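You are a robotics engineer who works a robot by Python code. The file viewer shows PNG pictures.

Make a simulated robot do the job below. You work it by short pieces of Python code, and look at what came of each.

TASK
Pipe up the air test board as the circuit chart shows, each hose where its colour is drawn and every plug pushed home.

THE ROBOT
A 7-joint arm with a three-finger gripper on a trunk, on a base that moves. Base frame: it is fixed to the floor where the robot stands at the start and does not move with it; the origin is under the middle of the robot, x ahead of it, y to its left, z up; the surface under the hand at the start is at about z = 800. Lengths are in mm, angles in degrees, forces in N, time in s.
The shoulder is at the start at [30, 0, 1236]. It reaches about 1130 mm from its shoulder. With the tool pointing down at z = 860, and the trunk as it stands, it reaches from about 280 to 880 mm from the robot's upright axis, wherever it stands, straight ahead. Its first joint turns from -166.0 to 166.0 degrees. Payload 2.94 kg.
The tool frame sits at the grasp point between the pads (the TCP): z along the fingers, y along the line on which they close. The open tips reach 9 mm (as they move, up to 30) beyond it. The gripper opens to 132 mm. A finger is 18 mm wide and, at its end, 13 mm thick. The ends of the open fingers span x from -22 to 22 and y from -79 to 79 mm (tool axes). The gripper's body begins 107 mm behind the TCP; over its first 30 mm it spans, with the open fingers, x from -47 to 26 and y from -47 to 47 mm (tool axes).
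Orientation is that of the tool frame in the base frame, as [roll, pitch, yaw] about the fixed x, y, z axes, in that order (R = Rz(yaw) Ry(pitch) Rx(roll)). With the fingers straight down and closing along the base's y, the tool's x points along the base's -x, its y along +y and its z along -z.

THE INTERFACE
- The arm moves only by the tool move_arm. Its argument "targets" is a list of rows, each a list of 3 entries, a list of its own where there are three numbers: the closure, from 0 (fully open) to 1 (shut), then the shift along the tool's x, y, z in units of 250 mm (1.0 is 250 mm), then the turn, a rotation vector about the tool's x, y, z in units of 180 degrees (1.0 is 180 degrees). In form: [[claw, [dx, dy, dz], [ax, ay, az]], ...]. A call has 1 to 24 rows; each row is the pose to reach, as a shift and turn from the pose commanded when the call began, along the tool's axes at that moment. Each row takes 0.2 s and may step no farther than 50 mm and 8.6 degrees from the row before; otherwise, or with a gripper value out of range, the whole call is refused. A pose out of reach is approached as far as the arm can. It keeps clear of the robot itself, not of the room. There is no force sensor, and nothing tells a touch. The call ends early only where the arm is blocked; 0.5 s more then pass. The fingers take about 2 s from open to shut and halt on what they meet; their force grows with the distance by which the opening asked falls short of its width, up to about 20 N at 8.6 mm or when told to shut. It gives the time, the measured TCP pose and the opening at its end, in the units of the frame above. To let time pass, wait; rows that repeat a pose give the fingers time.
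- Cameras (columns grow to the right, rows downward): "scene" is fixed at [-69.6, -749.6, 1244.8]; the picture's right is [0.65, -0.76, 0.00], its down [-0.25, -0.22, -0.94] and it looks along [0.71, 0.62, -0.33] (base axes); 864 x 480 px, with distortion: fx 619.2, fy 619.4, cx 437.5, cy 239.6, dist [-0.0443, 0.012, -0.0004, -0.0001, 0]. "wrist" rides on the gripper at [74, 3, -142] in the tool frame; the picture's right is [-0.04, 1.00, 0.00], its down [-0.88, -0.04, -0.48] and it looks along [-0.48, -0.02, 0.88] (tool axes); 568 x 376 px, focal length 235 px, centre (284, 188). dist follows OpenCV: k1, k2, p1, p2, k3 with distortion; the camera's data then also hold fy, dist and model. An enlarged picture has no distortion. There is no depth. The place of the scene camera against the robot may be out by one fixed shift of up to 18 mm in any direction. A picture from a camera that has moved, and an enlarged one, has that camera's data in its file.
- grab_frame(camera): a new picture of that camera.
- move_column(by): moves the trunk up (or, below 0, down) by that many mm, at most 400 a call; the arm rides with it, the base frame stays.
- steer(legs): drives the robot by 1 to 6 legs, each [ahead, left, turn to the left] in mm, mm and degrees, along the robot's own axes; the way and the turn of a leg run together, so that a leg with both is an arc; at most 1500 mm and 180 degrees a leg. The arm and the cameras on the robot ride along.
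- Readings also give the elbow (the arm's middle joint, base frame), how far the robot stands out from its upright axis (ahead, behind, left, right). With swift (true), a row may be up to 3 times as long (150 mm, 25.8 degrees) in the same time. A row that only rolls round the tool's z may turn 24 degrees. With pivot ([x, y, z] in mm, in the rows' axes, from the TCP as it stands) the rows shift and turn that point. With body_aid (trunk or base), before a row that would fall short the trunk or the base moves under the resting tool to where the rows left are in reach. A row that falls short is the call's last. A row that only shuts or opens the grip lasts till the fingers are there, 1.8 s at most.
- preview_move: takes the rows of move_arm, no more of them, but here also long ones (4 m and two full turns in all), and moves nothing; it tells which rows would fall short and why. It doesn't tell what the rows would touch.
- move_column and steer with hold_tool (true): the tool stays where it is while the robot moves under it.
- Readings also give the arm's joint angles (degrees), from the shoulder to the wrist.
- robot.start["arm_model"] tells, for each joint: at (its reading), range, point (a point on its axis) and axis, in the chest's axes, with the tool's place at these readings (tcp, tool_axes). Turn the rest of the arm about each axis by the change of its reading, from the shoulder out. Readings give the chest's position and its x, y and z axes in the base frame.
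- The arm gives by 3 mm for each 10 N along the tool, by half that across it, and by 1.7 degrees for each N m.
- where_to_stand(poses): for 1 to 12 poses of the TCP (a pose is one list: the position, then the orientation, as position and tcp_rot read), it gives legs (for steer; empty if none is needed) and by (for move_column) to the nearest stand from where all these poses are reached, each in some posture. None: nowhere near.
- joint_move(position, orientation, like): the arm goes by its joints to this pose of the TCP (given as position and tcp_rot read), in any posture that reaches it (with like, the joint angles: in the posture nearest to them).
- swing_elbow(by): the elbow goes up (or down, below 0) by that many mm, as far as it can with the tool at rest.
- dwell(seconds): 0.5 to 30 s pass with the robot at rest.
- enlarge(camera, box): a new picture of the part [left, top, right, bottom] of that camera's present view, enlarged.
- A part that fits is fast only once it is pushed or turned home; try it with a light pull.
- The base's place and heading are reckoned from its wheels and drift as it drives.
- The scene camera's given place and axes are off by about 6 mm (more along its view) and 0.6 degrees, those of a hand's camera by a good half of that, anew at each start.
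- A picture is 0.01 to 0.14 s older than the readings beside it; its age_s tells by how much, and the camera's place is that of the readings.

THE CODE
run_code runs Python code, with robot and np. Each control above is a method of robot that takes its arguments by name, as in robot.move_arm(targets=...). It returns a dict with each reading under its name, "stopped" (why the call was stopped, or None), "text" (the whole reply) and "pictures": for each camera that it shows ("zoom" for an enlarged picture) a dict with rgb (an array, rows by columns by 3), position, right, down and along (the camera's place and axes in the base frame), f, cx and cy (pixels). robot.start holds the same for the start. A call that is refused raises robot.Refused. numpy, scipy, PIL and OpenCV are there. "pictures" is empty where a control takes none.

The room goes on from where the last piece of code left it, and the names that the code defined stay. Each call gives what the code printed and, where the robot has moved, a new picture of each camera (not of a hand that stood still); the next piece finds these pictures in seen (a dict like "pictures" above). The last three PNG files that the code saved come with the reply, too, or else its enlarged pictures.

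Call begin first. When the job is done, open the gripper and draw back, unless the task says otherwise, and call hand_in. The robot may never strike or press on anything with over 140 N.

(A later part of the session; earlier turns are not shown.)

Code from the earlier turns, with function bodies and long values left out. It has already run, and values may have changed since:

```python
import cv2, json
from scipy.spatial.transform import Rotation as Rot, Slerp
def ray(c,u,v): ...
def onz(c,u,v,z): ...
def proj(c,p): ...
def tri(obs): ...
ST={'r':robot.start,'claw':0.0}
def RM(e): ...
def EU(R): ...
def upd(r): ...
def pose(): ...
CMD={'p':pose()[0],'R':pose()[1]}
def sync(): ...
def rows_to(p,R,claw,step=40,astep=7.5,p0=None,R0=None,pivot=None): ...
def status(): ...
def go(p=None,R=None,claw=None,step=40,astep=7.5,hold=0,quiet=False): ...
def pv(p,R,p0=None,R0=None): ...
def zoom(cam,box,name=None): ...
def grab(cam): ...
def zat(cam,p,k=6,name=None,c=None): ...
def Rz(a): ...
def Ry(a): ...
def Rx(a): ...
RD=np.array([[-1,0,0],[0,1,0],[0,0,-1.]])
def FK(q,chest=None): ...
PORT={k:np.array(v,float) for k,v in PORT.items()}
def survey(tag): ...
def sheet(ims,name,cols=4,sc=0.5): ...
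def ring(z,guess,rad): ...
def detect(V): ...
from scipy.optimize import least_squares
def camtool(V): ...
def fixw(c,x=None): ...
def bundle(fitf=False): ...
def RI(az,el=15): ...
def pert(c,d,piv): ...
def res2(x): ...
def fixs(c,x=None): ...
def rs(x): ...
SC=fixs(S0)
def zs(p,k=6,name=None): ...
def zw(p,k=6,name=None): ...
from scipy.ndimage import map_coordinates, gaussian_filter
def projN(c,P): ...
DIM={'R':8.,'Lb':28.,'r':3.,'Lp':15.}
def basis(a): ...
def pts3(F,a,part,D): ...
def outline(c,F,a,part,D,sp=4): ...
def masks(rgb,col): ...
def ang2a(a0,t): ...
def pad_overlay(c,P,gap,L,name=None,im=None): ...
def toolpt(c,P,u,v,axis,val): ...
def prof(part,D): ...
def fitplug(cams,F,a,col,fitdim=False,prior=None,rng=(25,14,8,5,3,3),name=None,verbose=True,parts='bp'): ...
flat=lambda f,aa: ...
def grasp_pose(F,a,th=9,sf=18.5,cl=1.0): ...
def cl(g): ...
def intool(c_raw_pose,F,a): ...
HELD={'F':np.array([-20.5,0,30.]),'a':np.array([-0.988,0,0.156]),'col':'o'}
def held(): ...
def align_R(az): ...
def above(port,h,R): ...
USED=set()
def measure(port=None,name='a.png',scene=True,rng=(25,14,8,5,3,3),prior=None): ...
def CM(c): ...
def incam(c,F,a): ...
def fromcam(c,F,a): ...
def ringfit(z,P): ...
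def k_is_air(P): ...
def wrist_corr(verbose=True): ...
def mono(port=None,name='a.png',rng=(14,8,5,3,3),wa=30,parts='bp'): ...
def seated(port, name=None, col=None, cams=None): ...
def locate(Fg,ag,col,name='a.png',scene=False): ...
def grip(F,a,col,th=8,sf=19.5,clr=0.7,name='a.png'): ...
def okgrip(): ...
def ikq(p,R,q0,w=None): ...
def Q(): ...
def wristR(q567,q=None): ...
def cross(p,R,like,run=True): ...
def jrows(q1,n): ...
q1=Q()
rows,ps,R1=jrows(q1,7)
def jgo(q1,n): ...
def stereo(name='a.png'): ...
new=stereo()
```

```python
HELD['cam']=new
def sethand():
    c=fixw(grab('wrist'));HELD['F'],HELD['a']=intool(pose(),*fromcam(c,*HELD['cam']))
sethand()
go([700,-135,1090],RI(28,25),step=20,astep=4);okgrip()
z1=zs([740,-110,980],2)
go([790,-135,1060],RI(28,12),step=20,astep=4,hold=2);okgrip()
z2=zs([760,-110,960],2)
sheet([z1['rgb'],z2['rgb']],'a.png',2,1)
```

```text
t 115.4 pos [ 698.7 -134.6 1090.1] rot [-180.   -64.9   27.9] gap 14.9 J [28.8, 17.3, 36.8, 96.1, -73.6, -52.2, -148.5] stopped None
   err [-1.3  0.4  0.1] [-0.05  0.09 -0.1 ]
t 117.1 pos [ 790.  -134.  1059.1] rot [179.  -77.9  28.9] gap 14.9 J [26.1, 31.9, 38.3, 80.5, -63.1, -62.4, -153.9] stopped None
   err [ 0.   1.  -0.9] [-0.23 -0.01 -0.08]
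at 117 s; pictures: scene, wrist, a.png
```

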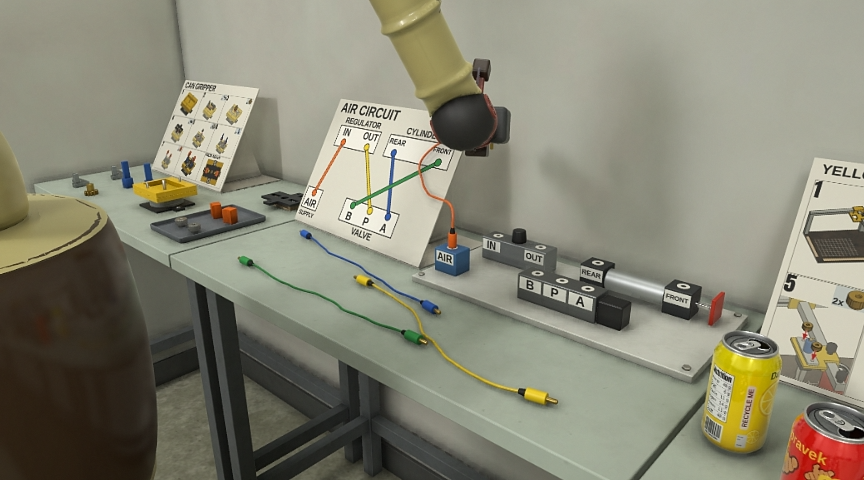

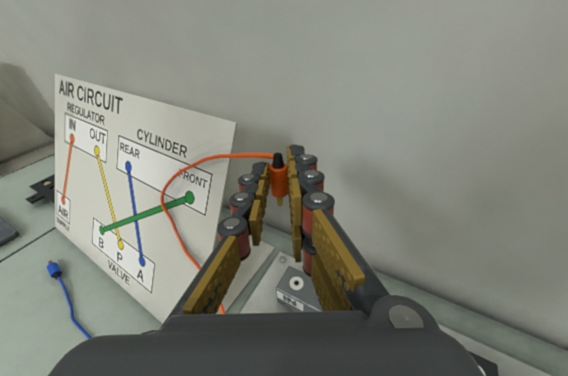

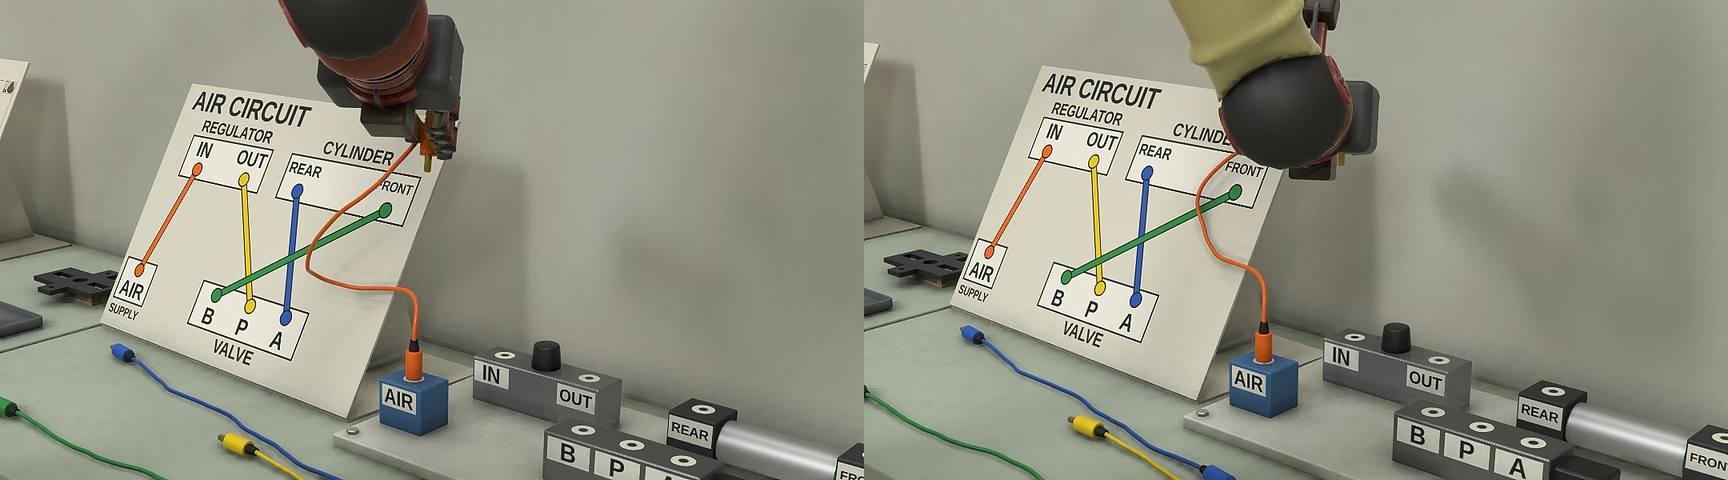

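```python
R=align_R(28)
go(above('IN',70,R),R,step=15,astep=4);okgrip()
z1=zs([760,-110,920],3)
go(above('IN',14,R),R,step=12,astep=4,hold=2);okgrip()
F,a,c=mono('IN')
zs([760,-150,880],3,'b.png')
```

```text
t 119.2 pos [ 805.1 -142.5  961.2] rot [175.6 -82.7  32.4] gap 14.9 J [26.5, 47.4, 39.5, 69.0, -59.4, -69.6, -160.1] stopped None
   err [ 0.43  0.44 -1.26] [-0.33  0.13  0.04]
t 121.6 pos [ 803.5 -142.   905.7] rot [177.  -83.1  31.2] gap 14.9 J [26.5, 54.6, 39.7, 63.6, -58.7, -71.1, -161.7] stopped None
   err [-1.17  0.94 -0.76] [ 0.03 -0.12  0.23]
corr [0. 0. 0. 0. 0. 0.] [] res None
moved in hand [ 0.06 -0.01  0.04] [ 0.07 -0.11  0.15]
tip-port [-2.36  0.57 14.57] F-port [-2.45  0.6  28.07] tilt [ 0.38 -0.12] cmd F-port [-2.45  0.6  28.07]
at 122 s; pictures: scene, wrist, a.png, b.png
```

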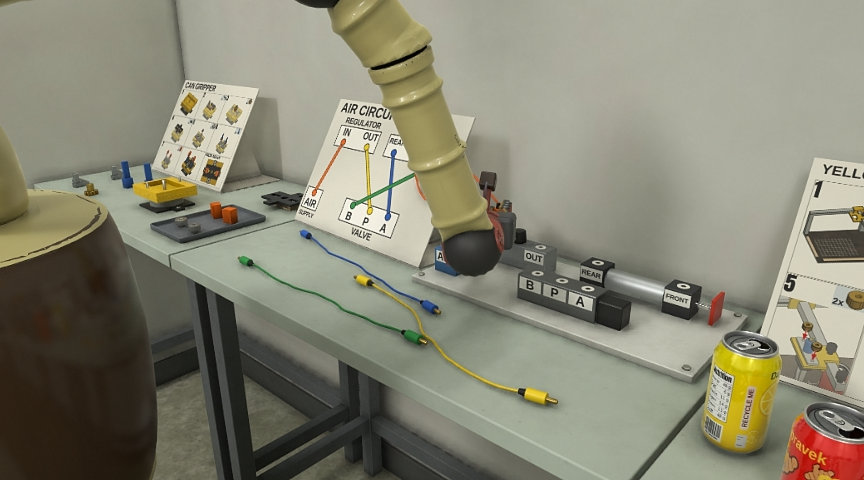

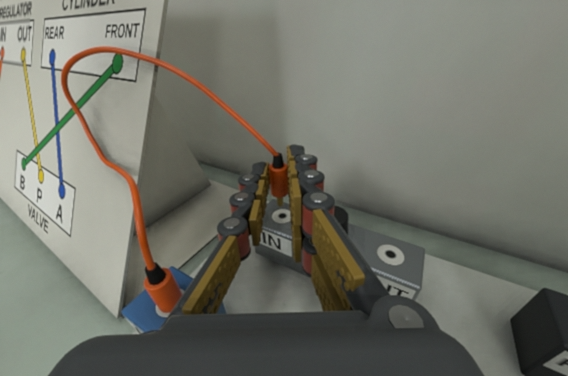

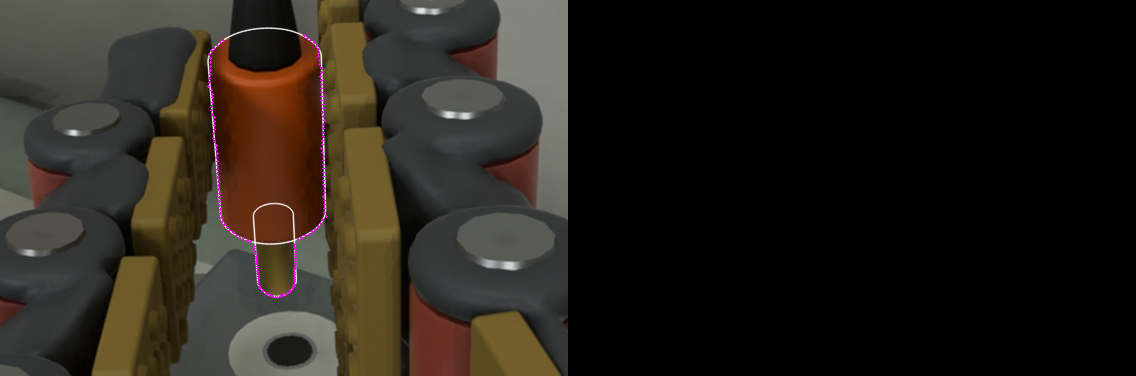

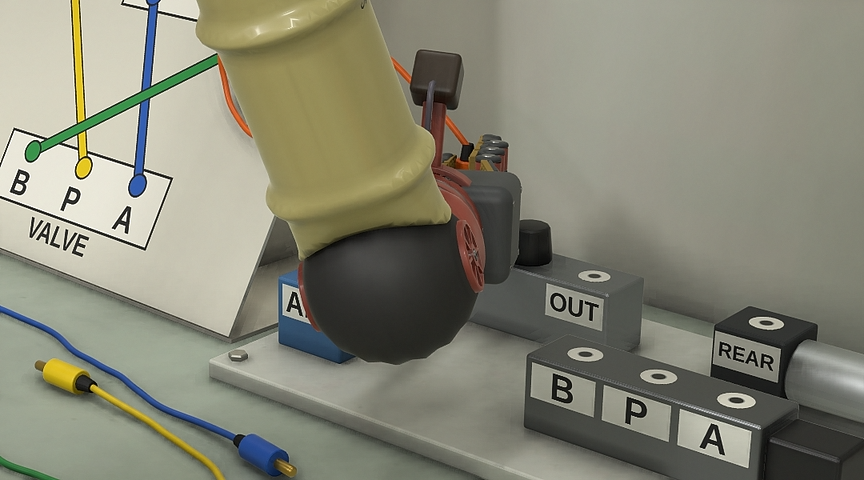

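```python
def ringfit(z,P,dbg=False):
    L=gaussian_filter(cv2.cvtColor(z['rgb'],cv2.COLOR_RGB2LAB)[...,0].astype(float),.8)
    sat=cv2.cvtColor(cv2.GaussianBlur(z['rgb'],(5,5),0),cv2.COLOR_RGB2HSV)[...,1].astype(float)
    th=np.linspace(0,2*np.pi,90,endpoint=False);C=np.stack([np.cos(th),np.sin(th),0*th],1)
    q=projN(z,P+9.79*C);t=np.roll(q,-1,0)-np.roll(q,1,0);n=np.stack([t[:,1],-t[:,0]],1);n/=np.linalg.norm(n,axis=1)[:,None]
    c0=projN(z,P[None])[0];n*=np.sign(((q-c0)*n).sum(1))[:,None]
    s=z['f']/((P-z['position'])@z['along']);sh=np.zeros(2);sc=0
    # coarse search on a grid of shifts
    best=(-1e9,None)
    def sm(im,Y): return map_coordinates(im,[Y[...,1]-.5,Y[...,0]-.5],order=1,mode='nearest')
    g=np.arange(-4*s,4*s,1.5);SH=np.stack(np.meshgrid(g,g),-1).reshape(-1,2)
    X=q[None]+SH[:,None];G=np.clip(sm(L,X-2.5*n)-sm(L,X+2.5*n),-10,25)*(sm(sat,X-2.5*n)<60)
    sh=SH[G.sum(1).argmax()]
    for R_ in [5,3,3]:
        ts=np.arange(-R_,R_,.25);X=(q+sh)[:,None]+ts[None,:,None]*n[:,None]
        smp=lambda im,off: sm(im,X+off*n[:,None])
        G=(smp(L,-1)-smp(L,1))*(smp(sat,-3)<60)*(smp(L,-3)>55)*((smp(sat,3)<70)|(smp(z['rgb'][...,2].astype(float),3)>smp(z['rgb'][...,0].astype(float),3)))
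        j=G.argmax(1);ok=(G.max(1)>6)&(j>0)&(j<len(ts)-1)
        if ok.sum()<30:
            if dbg: print('few',ok.sum())
            return None
        r=least_squares(lambda x:np.append(n[ok]@x[:2]+x[2]-ts[j][ok],x[2]*1.0),np.zeros(3),loss='cauchy',f_scale=.5);sh=sh+r.x[:2]
    if dbg: print((np.abs(r.fun)<.7).sum(),r.x,sh/s)
    if (np.abs(r.fun)<.7).sum()<42 or abs(r.x[2])>2: return None
    return c0+sh
R=align_R(19)
go(above('IN',14,R),R,step=12,astep=3,hold=2);okgrip()
for k in ['IN','OUT']:
    z=zw(PORT[k],6);print(k,ringfit(z,PORT[k],True))
F,a,c=mono('IN')
zw([826,-165,870],3,'b.png')
```

```text
t 123.0 pos [ 805.  -141.   905.5] rot [178.7 -82.7  20.6] gap 14.9 J [23.6, 51.1, 43.0, 67.2, -46.2, -69.4, -166.8] stopped None
   err [-0.46 -0.71 -0.5 ] [-0.12 -0.03  0.31]
79 [-0.    0.01 -2.01] [ 0.07 -0.97]
IN None
60 [ 0.14  0.02 -2.33] [-0.27 -0.95]
OUT None
corr [0. 0. 0. 0. 0. 0.] [] res None
moved in hand [ 0.04  0.02 -0.  ] [ 0.1   0.01 -0.02]
tip-port [ 0.91 -1.06 13.16] F-port [ 1.02 -1.03 26.66] tilt [-0.44 -0.12] cmd F-port [ 1.02 -1.03 26.66]
at 123 s; pictures: scene, wrist, a.png, b.png
```

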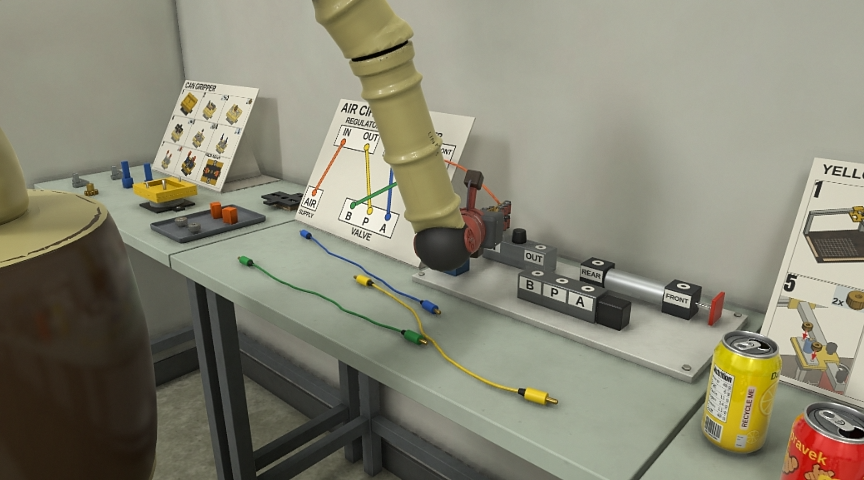

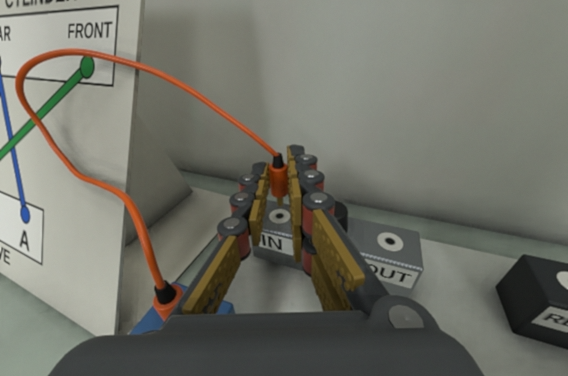

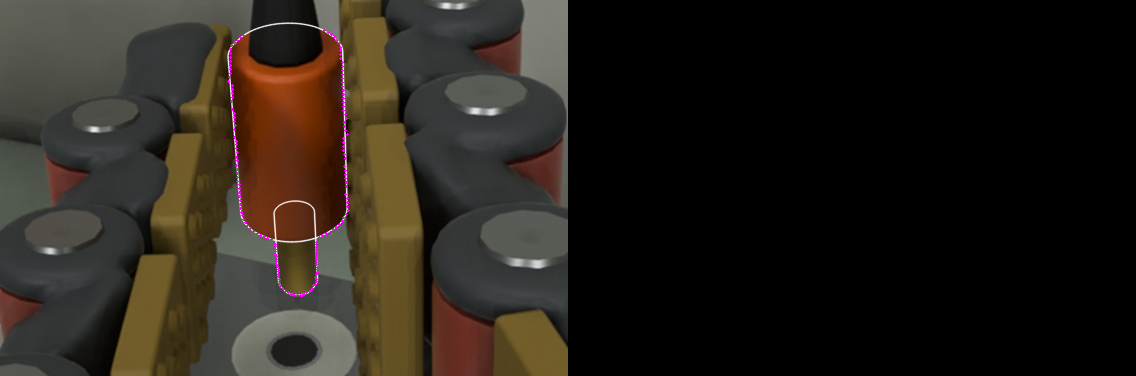

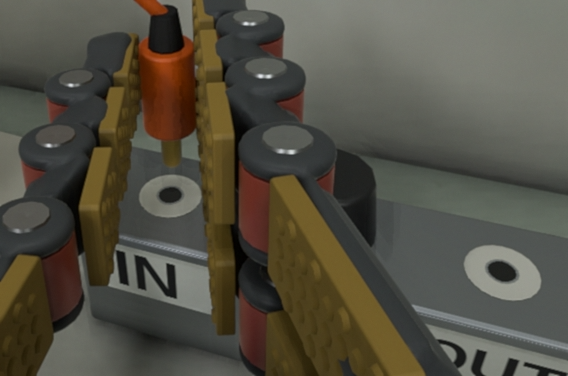

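```python
def ringfit(z,P,dbg=False):
    L=gaussian_filter(cv2.cvtColor(z['rgb'],cv2.COLOR_RGB2LAB)[...,0].astype(float),.8)
    sat=cv2.cvtColor(cv2.GaussianBlur(z['rgb'],(5,5),0),cv2.COLOR_RGB2HSV)[...,1].astype(float)
    th=np.linspace(0,2*np.pi,90,endpoint=False);C=np.stack([np.cos(th),np.sin(th),0*th],1)
    q=projN(z,P+9.5*C);t=np.roll(q,-1,0)-np.roll(q,1,0);n=np.stack([t[:,1],-t[:,0]],1);n/=np.linalg.norm(n,axis=1)[:,None]
    c0=projN(z,P[None])[0];n*=np.sign(((q-c0)*n).sum(1))[:,None]
    s=z['f']/((P-z['position'])@z['along'])
    def sm(im,Y): return map_coordinates(im,[Y[...,1]-.5,Y[...,0]-.5],order=1,mode='nearest')
    g=np.arange(-4*s,4*s,1.5);SH=np.stack(np.meshgrid(g,g),-1).reshape(-1,2)
    X=q[None]+SH[:,None];G=np.clip(sm(L,X-2.5*n)-sm(L,X+2.5*n),-10,25)*(sm(sat,X-2.5*n)<60)
    sh=SH[G.sum(1).argmax()]
    for R_ in [5,3,3]:
        ts=np.arange(-R_,R_,.25);X=(q+sh)[:,None]+ts[None,:,None]*n[:,None]
        smp=lambda im,off: sm(im,X+off*n[:,None])
        G=(smp(L,-1)-smp(L,1))*(smp(sat,-3)<60)*(smp(L,-3)>55)*((smp(sat,3)<70)|(smp(z['rgb'][...,2].astype(float),3)>smp(z['rgb'][...,0].astype(float),3)))
        j=G.argmax(1);ok=(G.max(1)>6)&(j>0)&(j<len(ts)-1)
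        if ok.sum()<30:
            if dbg: print('few',ok.sum())
            return None
        r=least_squares(lambda x:np.append(n[ok]@x[:2]+x[2]-ts[j][ok],x[2]*1.0),np.zeros(3),loss='cauchy',f_scale=.5);sh=sh+r.x[:2]
    if dbg: print((np.abs(r.fun)<.7).sum(),r.x,sh/s)
    if (np.abs(r.fun)<.7).sum()<42 or abs(r.x[2])>1.5: return None
    return c0+sh
def centre(port,az):
    ims=[]
    for h in [8,3,3,3]:
        F,a,c=mono(port,name=None)
        tip=F+a*DIM['Lp']-PORT[port]
        if tip[2]<4.5 and np.hypot(*tip[:2])<0.45 and np.degrees(np.hypot(*a[:2]))<1: break
        R=align_R(az);go(above(port,h,R),R,step=4,astep=2,hold=2,quiet=True);okgrip()
    else: F,a,c=mono(port,name=None)
    return c
def start(port,hs=(-4,-8)):
    ims=[]
    for h in hs:
        go(above(port,h,CMD['R']),step=2,hold=2,quiet=True)
        F,a,c=mono(port,name=None,parts='b',wa=200);ims.append(c['rgb'])
        if F[2]-held()[0][2]>(1.8 if h>-6 else 3): print('LAG');break
    return ims
c=centre('IN',19)
ims=start('IN',(-4,))
status()
sheet([c['rgb']]+ims,'a.png',3,1)
zs([826,-165,870],6,'b.png')
```

```text
corr [-1.03 -0.29 -0.25 -0.04  0.02  0.02] ['IN', 'OUT'] res 0.008015083359381659
moved in hand [0.02 0.01 0.03] [ 0.1  -0.09  0.11]
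tip-port [-0.07 -1.32 12.89] F-port [-0.   -1.3  26.38] tilt [-0.3  -0.09] cmd F-port [-0.   -1.3  26.38]
corr [ 0.37 -0.04 -0.35  0.04 -0.   -0.03] ['IN', 'OUT'] res 0.007416776973140375
moved in hand [ 0.06 -0.02  0.07] [ 0.23 -0.17  0.22]
tip-port [-0.01  0.55  8.19] F-port [-0.04  0.49 21.69] tilt [0.1  0.25] cmd F-port [-0.04  0.49 21.69]
corr [ 0.88  0.51  0.19 -0.02 -0.01  0.03] ['IN', 'OUT'] res 0.0060658221187041336
moved in hand [ 0.03 -0.03  0.07] [ 0.04 -0.09  0.13]
tip-port [0.51 0.29 4.27] F-port [ 0.5   0.22 17.77] tilt [0.04 0.29] cmd F-port [ 0.5   0.22 17.77]
corr [-1.17 -0.57  0.93 -0.06  0.01  0.03] ['IN', 'OUT'] res 0.013351498504711123
moved in hand [ 0.01  0.01 -0.07] [ 0.02  0.19 -0.27]
tip-port [-0.8  -0.24  1.96] F-port [-0.67 -0.13 15.46] tilt [-0.57 -0.47] cmd F-port [-0.67 -0.13 15.46]
corr [-0.24  0.44  0.73 -0.01 -0.    0.01] ['IN', 'OUT'] res 0.007660302931598844
moved in hand [ 0.05  0.01 -0.06] [ 0.17  0.18 -0.28]
tip-port [ 0.28 -0.4   3.24] F-port [ 0.34 -0.35 16.74] tilt [-0.27 -0.21] cmd F-port [ 0.34 -0.35 16.74]
corr [-0.92  0.43  0.52 -0.    0.    0.  ] ['IN', 'OUT'] res 0.010203765197214543
moved in hand [ 0.01 -0.02  0.02] [ 0.09 -0.02  0.03]
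tip-port [-0.14 -0.18 -3.61] F-port [-0.19 -0.2   9.89] tilt [0.21 0.06] cmd F-port [0.  0.  9.5]
t 127.5 pos [ 804.8 -139.8  888.8] rot [178.  -83.1  21.1] gap 14.9 J [23.6, 53.7, 43.0, 65.1, -45.9, -70.4, -167.3] stopped None
at 128 s; pictures: scene, wrist, a.png, b.png
```

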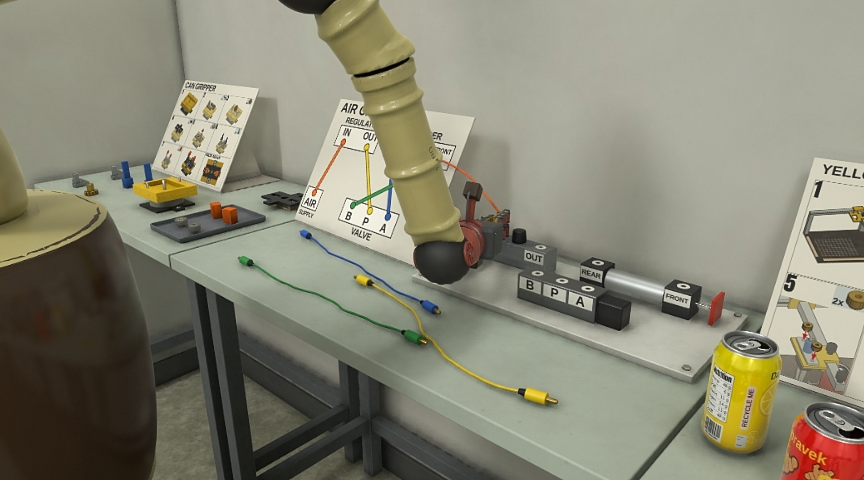

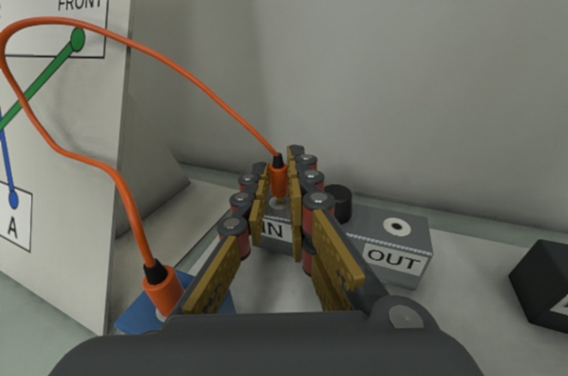

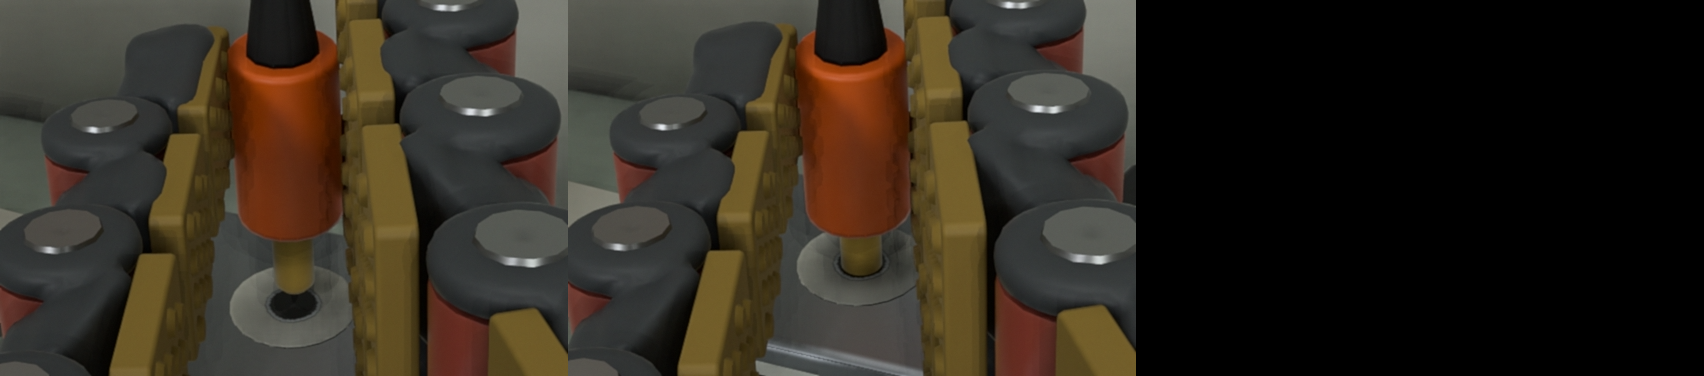

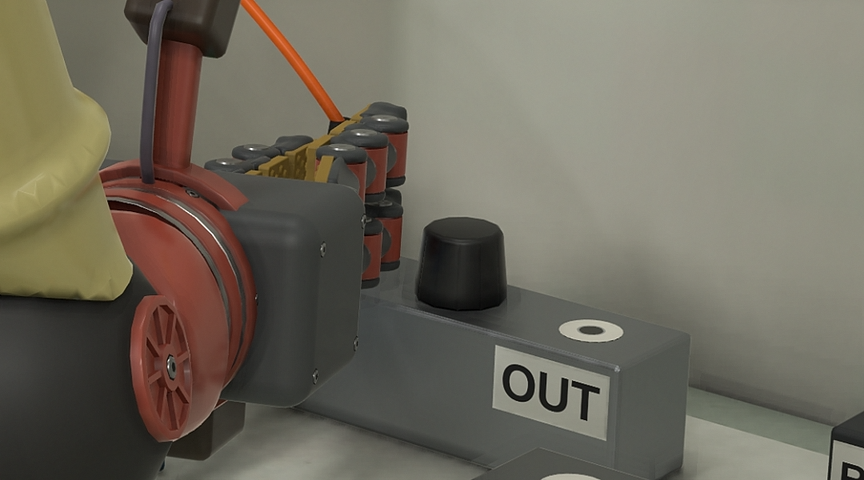

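```python
def push(port,hs=(-9,-13,-15,-17,-18.5)):
    ims=[];last=None
    for h in hs:
        go(above(port,h,CMD['R']),step=2,hold=2,quiet=True)
        F,a,c=mono(port,name=None,parts='b',wa=200);ims.append(c['rgb']);okgrip()
        g=F[2]-PORT[port][2]
        if g<1.6 or F[2]-held()[0][2]>6: break
    return ims,g
def repress(port,g,up=3.0,op=19.5):
    go(above(port,g-DIM['Lp']-0.3,CMD['R']),step=2,hold=1,quiet=True)
    go(claw=cl(op),hold=2,quiet=True)
    go(CMD['p']+[0,0,up]+CMD['R'][:,2]*2,step=2,hold=1,quiet=True)
    go(claw=1.0,hold=3,quiet=True);okgrip()
    go(CMD['p']+[0,0,-(g+4.2)],step=2,hold=2)
    F,a,c=seated(port)
    go(CMD['p']+[0,0,3.7],step=2,quiet=True)
    go(claw=cl(op+1),hold=2,quiet=True)
    F,a,c2=seated(port)
    return [c['rgb'],c2['rgb']]
ims,g=push('IN')
if g<2.2: ims+=repress('IN',g)
sheet(ims[-6:],'a.png',3,1)
zs([826,-165,870],6,'b.png')
```

```text
corr [-1.15  1.34 -0.34 -0.01  0.01  0.02] ['IN', 'OUT'] res 0.006307070327735323
moved in hand [ 0.   -0.01 -0.01] [ 0.    0.02 -0.02]
tip-port [-0.19 -0.17 -7.74] F-port [-0.26 -0.18  5.76] tilt [0.31 0.06] cmd F-port [0.  0.  4.5]
corr [-0.65 -0.1  -0.85  0.02  0.01 -0.02] ['OUT'] res 0.0043487078536085305
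moved in hand [-0.02 -0.   -0.02] [-0.04  0.02 -0.02]
tip-port [ 0.05 -0.17 -8.88] F-port [-0.07 -0.22  4.62] tilt [0.52 0.22] cmd F-port [0.  0.  0.5]
corr [-0.37 -0.57 -0.3   0.01  0.01 -0.02] ['OUT'] res 0.0027693463039715474
moved in hand [ 0.    0.04 -0.02] [ 0.05  0.04 -0.05]
tip-port [-0.73 -0.04 -9.32] F-port [-0.91 -0.04  4.18] tilt [0.76 0.02] cmd F-port [ 0.   0.  -1.5]
corr [ 0.37  0.51  0.31 -0.01 -0.    0.01] ['OUT'] res 0.002759638900148536
moved in hand [ 0.02 -0.01 -0.03] [ 0.12 -0.01 -0.  ]
tip-port [  0.33  -0.32 -11.57] F-port [ 0.1  -0.29  1.93] tilt [ 1.01 -0.13] cmd F-port [ 0.   0.  -3.5]
corr [ 0.4  -0.57  0.87 -0.02 -0.01  0.01] ['OUT'] res 0.0034074482107641986
moved in hand [-0.    0.02  0.01] [ 0.05  0.02 -0.04]
tip-port [  0.43  -0.32 -11.63] F-port [ 0.19 -0.33  1.87] tilt [1.02 0.03] cmd F-port [ 0.  0. -5.]
t 137.5 pos [ 805.4 -138.5  881.5] rot [177.  -83.6  22.2] gap 15.2 J [23.4, 55.2, 42.9, 63.6, -45.4, -70.6, -167.4] stopped None
   err [-1.51  0.1   4.55] [-0.01 -0.21  0.23]
corr [-0.2  -0.07 -0.23  0.01  0.   -0.01] ['OUT'] res 0.0016762575234893994
IN F-port [ 0.03 -0.07  1.4 ] tilt [-0.61  1.05]
corr [ 0.33 -1.02 -0.86 -0.03  0.    0.02] ['IN', 'OUT'] res 0.007464166032568142
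IN F-port [ 0.03 -0.07  1.64] tilt [-0.42  0.77]
at 140 s; pictures: scene, wrist, a.png, b.png
```

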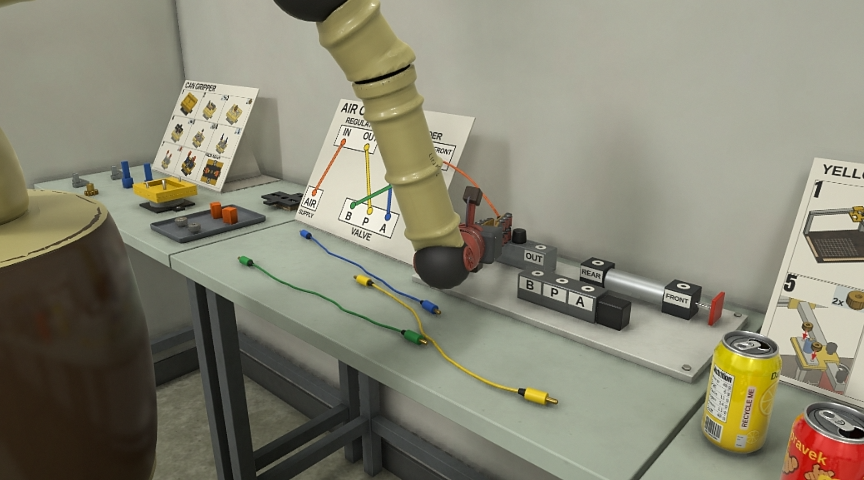

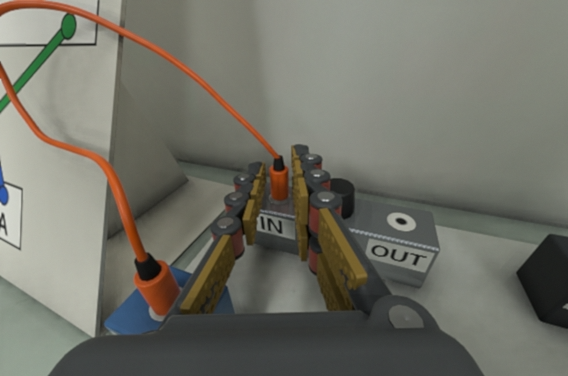

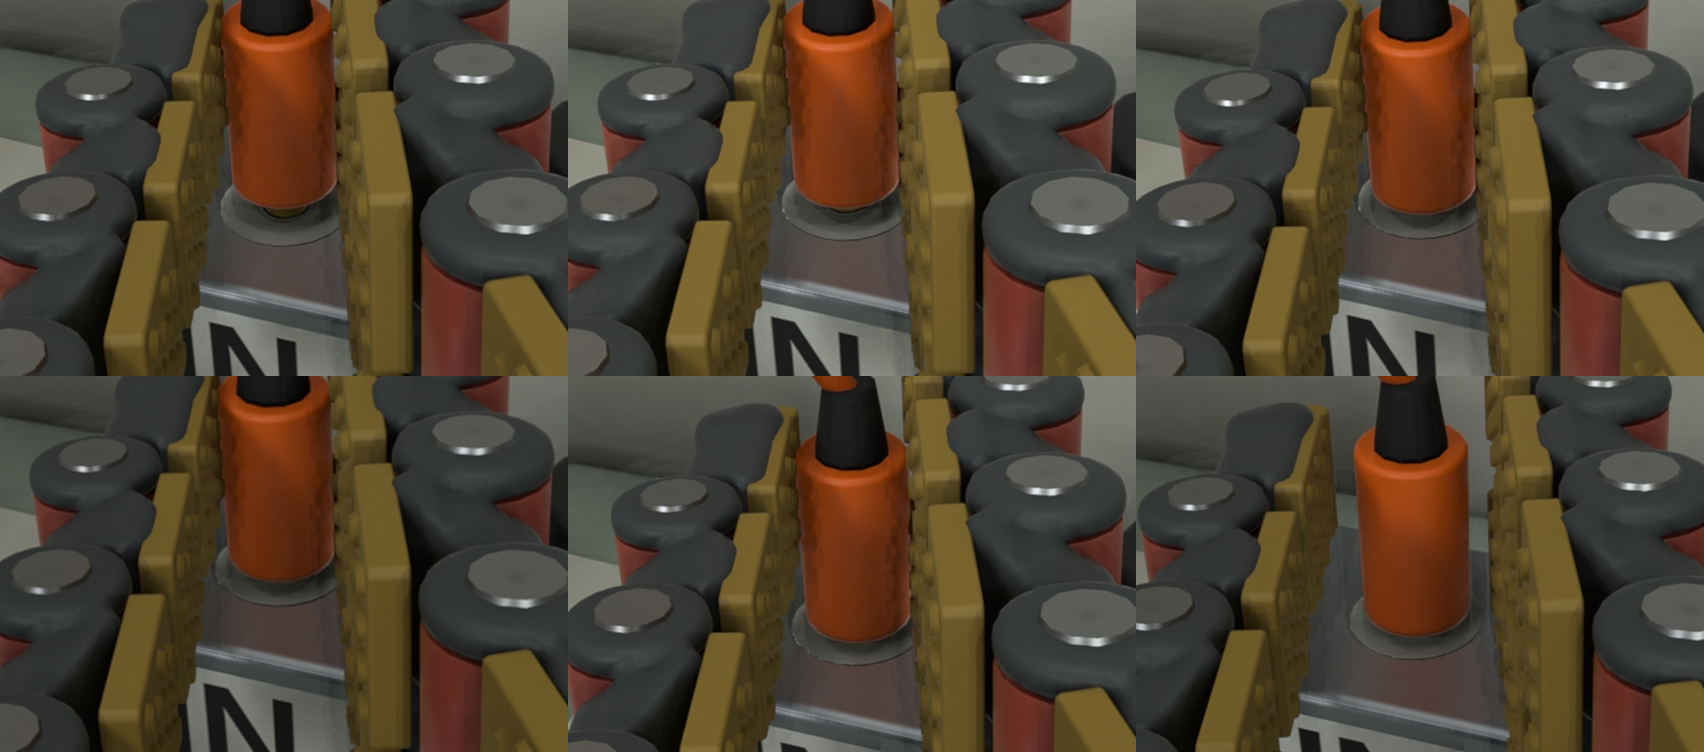

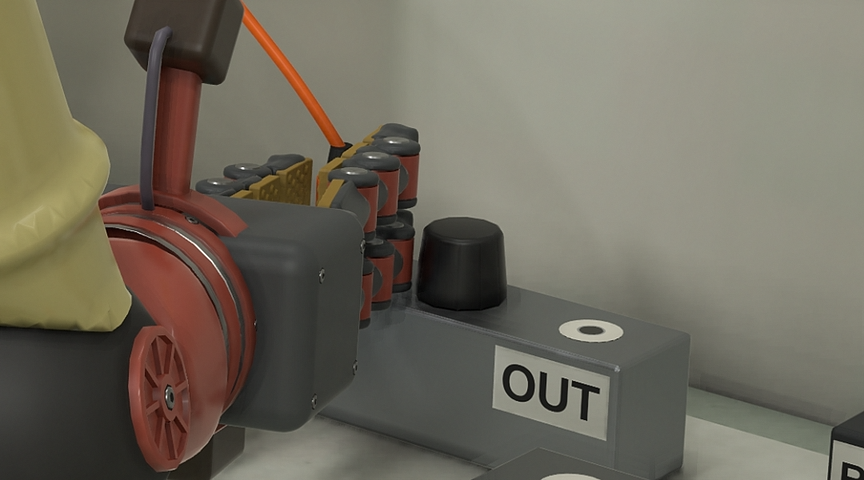

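```python
status();print(CMD['p'])
go(CMD['p']+[0,0,2.0],step=2,hold=1)
p_free=CMD['p'].copy()
go(claw=1.0,hold=3);okgrip()
F,a,c=seated('IN');ims=[c['rgb']]
for d in [4,6,7.5]:
    go(p_free+[0,0,-d],step=2,hold=2)
    F,a,c=seated('IN');ims.append(c['rgb'])
    if F[2]-PORT['IN'][2]<0.5: break
sheet(ims,'a.png',2,1)
zs([826,-150,870],6,'b.png')
```

```text
t 139.5 pos [ 805.6 -137.9  880.6] rot [178.1 -83.4  21.1] gap 20.7 J [23.4, 54.8, 43.1, 64.0, -45.4, -70.6, -167.5] stopped None
[ 806.91 -138.6   880.65]
t 140.1 pos [ 807.  -139.5  881.8] rot [178.4 -83.4  20.8] gap 20.7 J [23.5, 54.7, 43.1, 64.1, -45.5, -70.6, -167.5] stopped None
   err [ 0.09 -0.9  -0.85] [0.07 0.04 0.22]
t 141.6 pos [ 805.4 -139.6  882.7] rot [178.5 -83.3  20.5] gap 15.0 J [23.4, 54.5, 43.2, 64.3, -45.5, -70.5, -167.5] stopped None
   err [-1.51 -1.    0.05] [0.04 0.13 0.02]
corr [-0.36  0.79 -0.76  0.02  0.01 -0.01] ['OUT'] res 0.003469348568015709
IN F-port [ 0.02 -0.04  1.54] tilt [-0.32  0.63]
t 142.5 pos [ 805.4 -140.   882.4] rot [179.1 -83.7  20.2] gap 15.0 J [23.5, 55.1, 43.0, 63.7, -45.6, -70.7, -167.2] stopped None
   err [-1.51 -1.4   3.75] [ 0.25 -0.22  0.31]
corr [-0.27  0.54  0.53 -0.01 -0.    0.01] ['IN', 'OUT'] res 0.0069277262782888585
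IN F-port [ 0.03 -0.07  1.44] tilt [-0.64  1.43]
t 143.2 pos [ 805.8 -138.9  880.3] rot [178.1 -83.9  21.2] gap 15.0 J [23.4, 55.5, 43.0, 63.3, -45.5, -70.9, -167.4] stopped None
   err [-1.11 -0.3   3.65] [ 0.22 -0.44  0.32]
corr [-0.21 -0.15 -0.21  0.01  0.   -0.01] ['OUT'] res 0.0017093071816301258
IN F-port [ 0.02 -0.05 -0.88] tilt [-1.21  2.3 ]
at 143 s; pictures: scene, wrist, a.png, b.png
```

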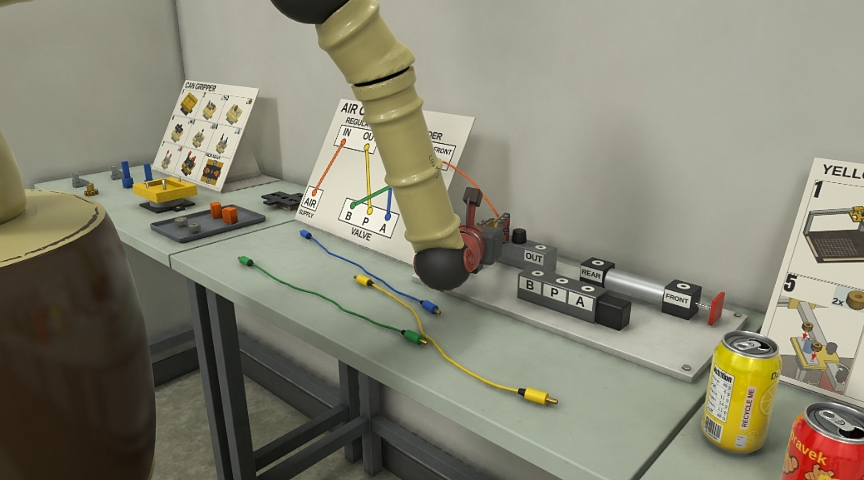

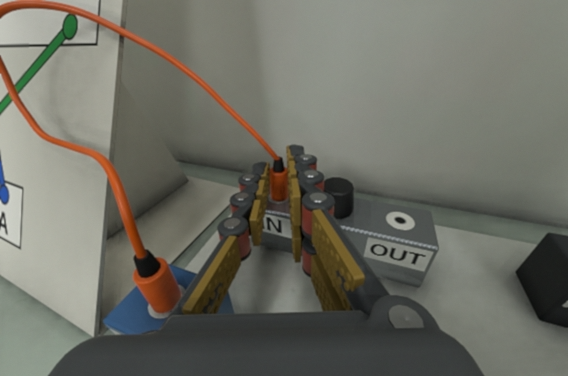

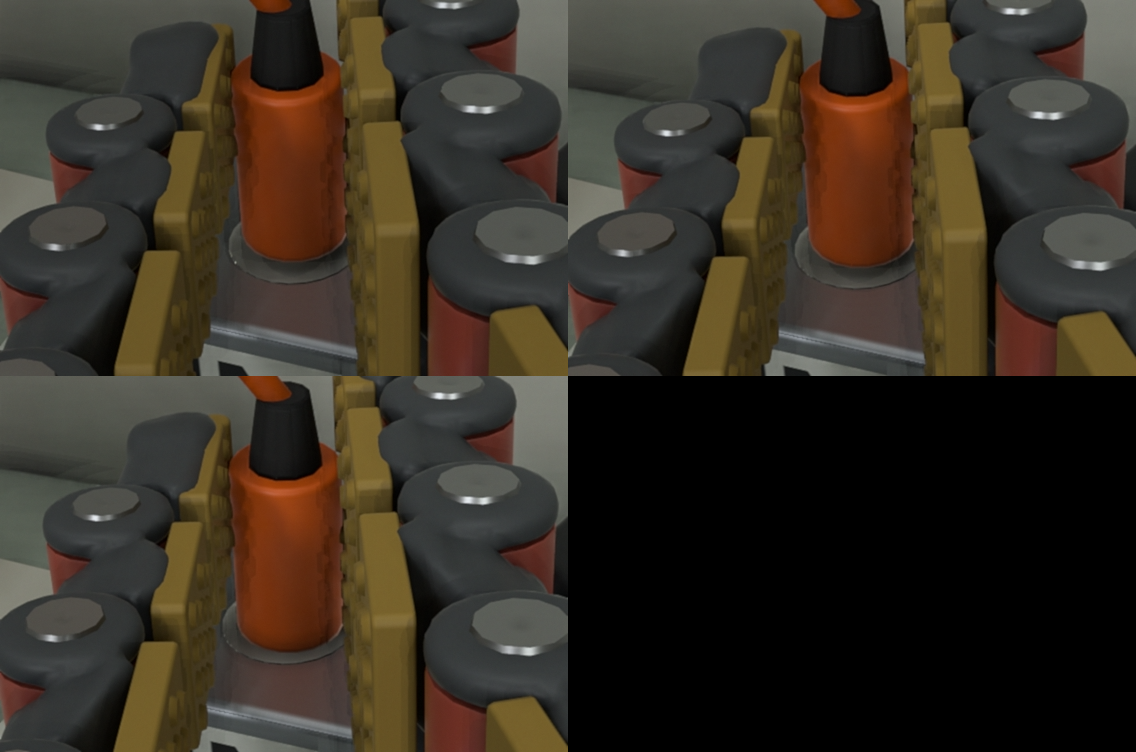

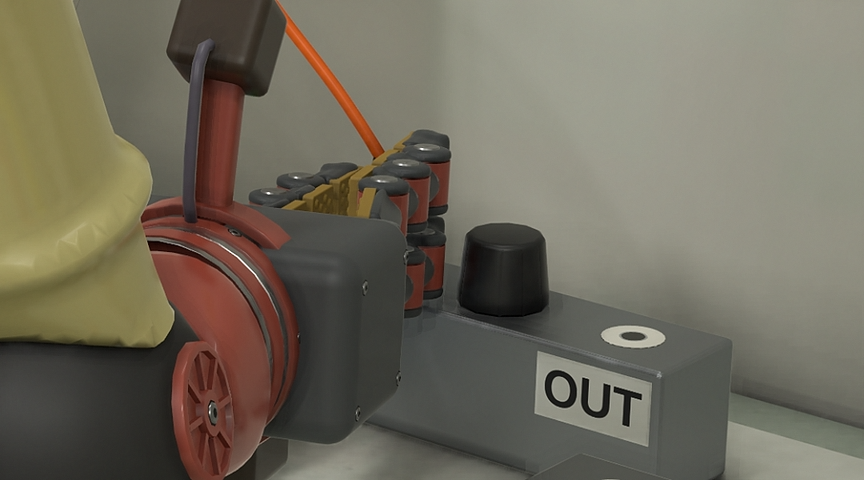

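```python
go(CMD['p']+[0,0,3.3],step=2,hold=1)
go(claw=cl(20),hold=2)
F,a,c=seated('IN')
go(CMD['p']-CMD['R'][:,2]*42+[0,0,8],step=10)
F,a,c=seated('IN')
USED.add('IN')
go(CMD['p']+[-30,-40,40],RI(25,12),step=20,astep=4)
go([640,-260,990],RI(20,35),step=25,astep=4)
z1=zs(PORT['IN']+[-20,0,10],6,'a.png')
F,a,c=seated('IN',cams=[z1]);F,a,c=seated('AIR',cams=[z1])
```

```text
t 143.9 pos [ 806.  -138.8  880.4] rot [178.  -83.5  21.1] gap 15.0 J [23.4, 54.9, 43.2, 63.8, -45.4, -70.6, -167.5] stopped None
   err [-0.91 -0.2   0.45] [ 0.06 -0.07  0.12]
t 145.1 pos [ 805.7 -138.4  880.4] rot [178.  -83.6  21.1] gap 19.1 J [23.4, 55.0, 43.2, 63.8, -45.4, -70.8, -167.5] stopped None
   err [-1.21  0.2   0.45] [ 0.1  -0.17  0.12]
corr [-0.32  0.3  -0.53  0.02  0.01 -0.01] ['OUT'] res 0.0026976684837186423
IN F-port [-0.03  0.07 -0.12] tilt [-0.44  0.3 ]
t 146.5 pos [ 766.  -152.2  892.4] rot [178.6 -83.5  20.5] gap 19.1 J [26.3, 50.3, 46.2, 68.6, -47.6, -73.4, -169.3] stopped None
   err [-1.45 -0.05 -0.36] [ 0.12 -0.05  0.11]
corr [-1.29 -0.56 -0.03  0.03  0.01 -0.06] ['IN', 'OUT', 'REAR'] res 0.005808616505304228
IN F-port [ 0.03 -0.06 -0.3 ] tilt [-0.54  1.07]
t 147.7 pos [ 737.2 -192.5  931.7] rot [179.4 -77.8  25.5] gap 19.1 J [33.0, 43.5, 44.0, 73.4, -63.0, -68.5, -163.0] stopped None
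   err [-0.25 -0.35 -1.06] [-0.2   0.13 -0.09]
t 150.0 pos [ 639.1 -259.2  989.7] rot [179.8 -55.2  20.3] gap 19.1 J [39.9, 23.6, 40.4, 91.4, -78.9, -46.5, -150.6] stopped None
   err [-0.9  0.8 -0.3] [-0.04 -0.23  0.14]
IN F-port [ 0.01 -0.01 -0.1 ] tilt [-0.48  0.65]
AIR F-port [0.   0.   0.16] tilt [ 0.03 -0.06]
at 150 s; pictures: scene, wrist, a.png
```

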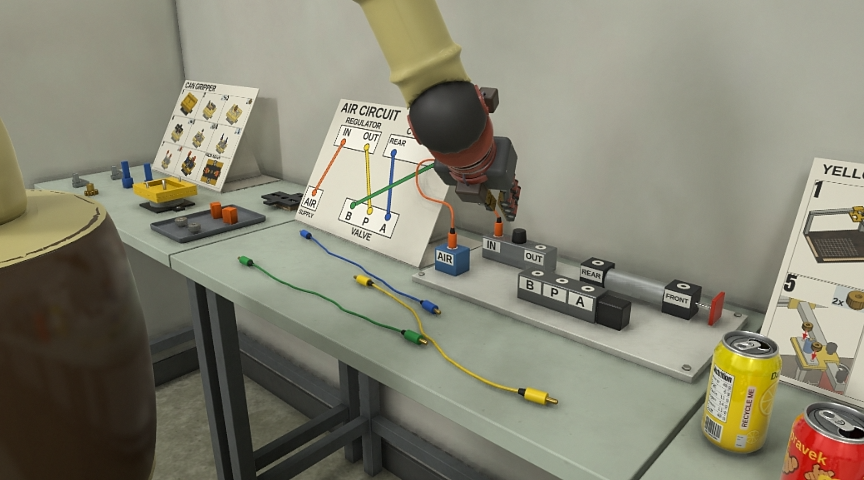

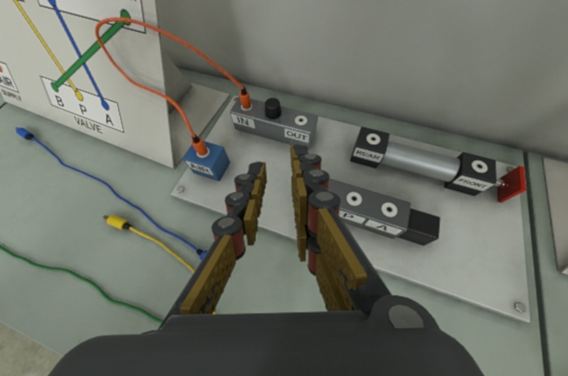

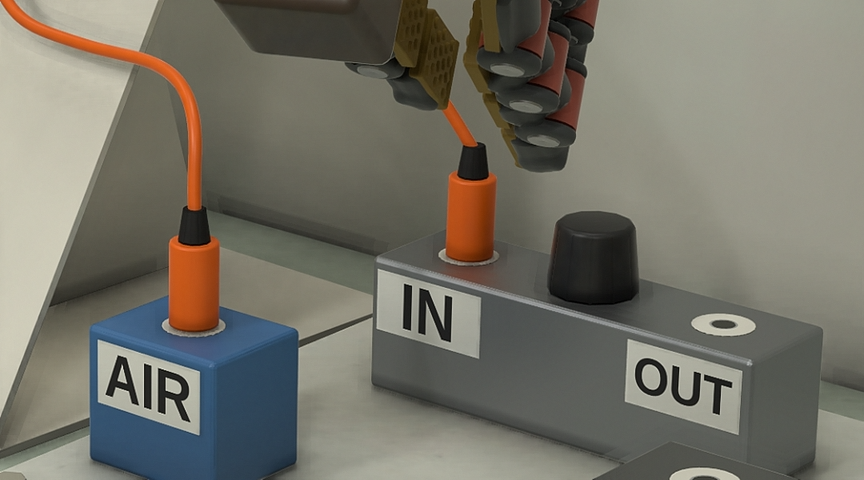

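```python
go([600,-270,1050],RI(10,50),step=30,astep=5)
q1=Q();q1[5]=22
rows,ps,R1=jrows(q1,10);print(ps.min(0),ps.max(0),ps[-1])
assert ps[:,2].min()>930
jgo(q1,10)
print('can',onz(SC,735,438,800),'chart corner',onz(SC,420,267,800),'right chart',onz(SC,757,378,800))
```

```text
t 151.4 pos [ 599.8 -270.5 1050.3] rot [-180.   -39.9   10.1] gap 19.1 J [37.0, 14.6, 29.5, 103.8, -94.0, -28.2, -125.0] stopped None
   err [-0.2 -0.5  0.3] [-0.02  0.1   0.1 ]
[ 479.1  -462.56 1027.49] [ 592.53 -290.82 1048.01] [ 479.1  -462.56 1048.01]
t 154.6 pos [ 478.3 -463.  1048. ] rot [142.7 -13.1   0. ] gap 19.1 J [37.0, 16.1, 25.9, 106.2, -94.0, 22.1, -124.9] stopped None
[-0.8  -0.44 -0.01] [0.06 0.14 0.02]
can [ 569.23 -639.37  800.  ] chart corner [718.09 -30.72 800.  ] right chart [ 716.77 -623.91  800.  ]
at 155 s; pictures: scene, wrist
```

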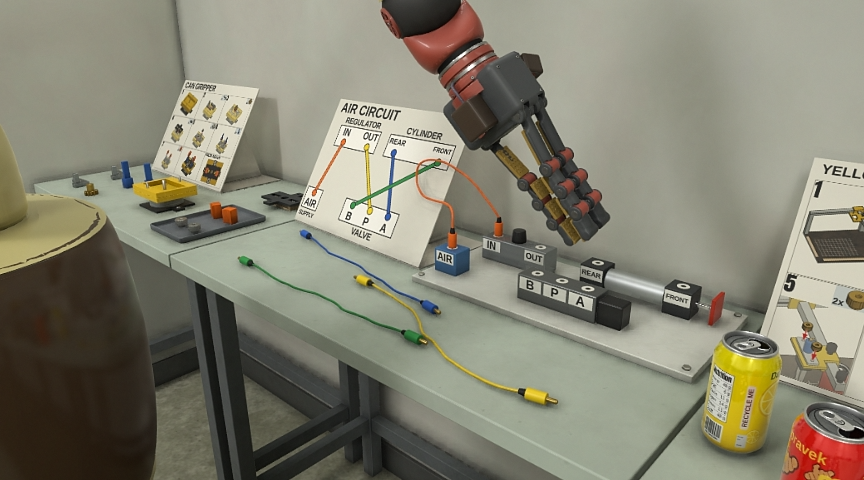

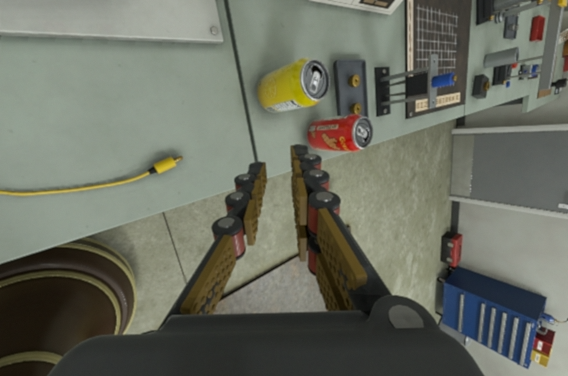

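```python
go([520,-300,1030],Rz(110)@RD,step=30,astep=7)
go([520,-260,1010],Rz(10)@RD,astep=8)
go([530,-215,930],Rz(-90)@RD,astep=8,claw=cl(32),hold=2)
zb=zw([540,-195,807],3,'a.png')
za=zs([560,-180,807],5,'b.png')
```

```text
t 157.2 pos [ 519.9 -299.5 1030.4] rot [179.8  -0.2 -70. ] gap 19.1 J [31.5, 27.9, 7.6, 103.9, -0.1, 40.4, -141.5] stopped None
   err [-0.1  0.5  0.4] [-0.26  0.12 -0.  ]
t 160.1 pos [ 519.7 -259.6 1010. ] rot [ 179.9   -0.1 -170.2] gap 19.1 J [28.1, 26.2, 11.2, 105.6, 0.2, 36.9, -38.1] stopped None
   err [-0.3  0.4  0. ] [ 0.08  0.12 -0.2 ]
t 163.2 pos [ 529.6 -215.9  930.2] rot [-179.6    0.    89.9] gap 31.6 J [23.3, 30.9, 16.7, 104.2, -0.3, 28.3, 67.0] stopped None
   err [-0.4 -0.9  0.2] [ 0.   0.4 -0.1]
at 163 s; pictures: scene, wrist, a.png, b.png
```

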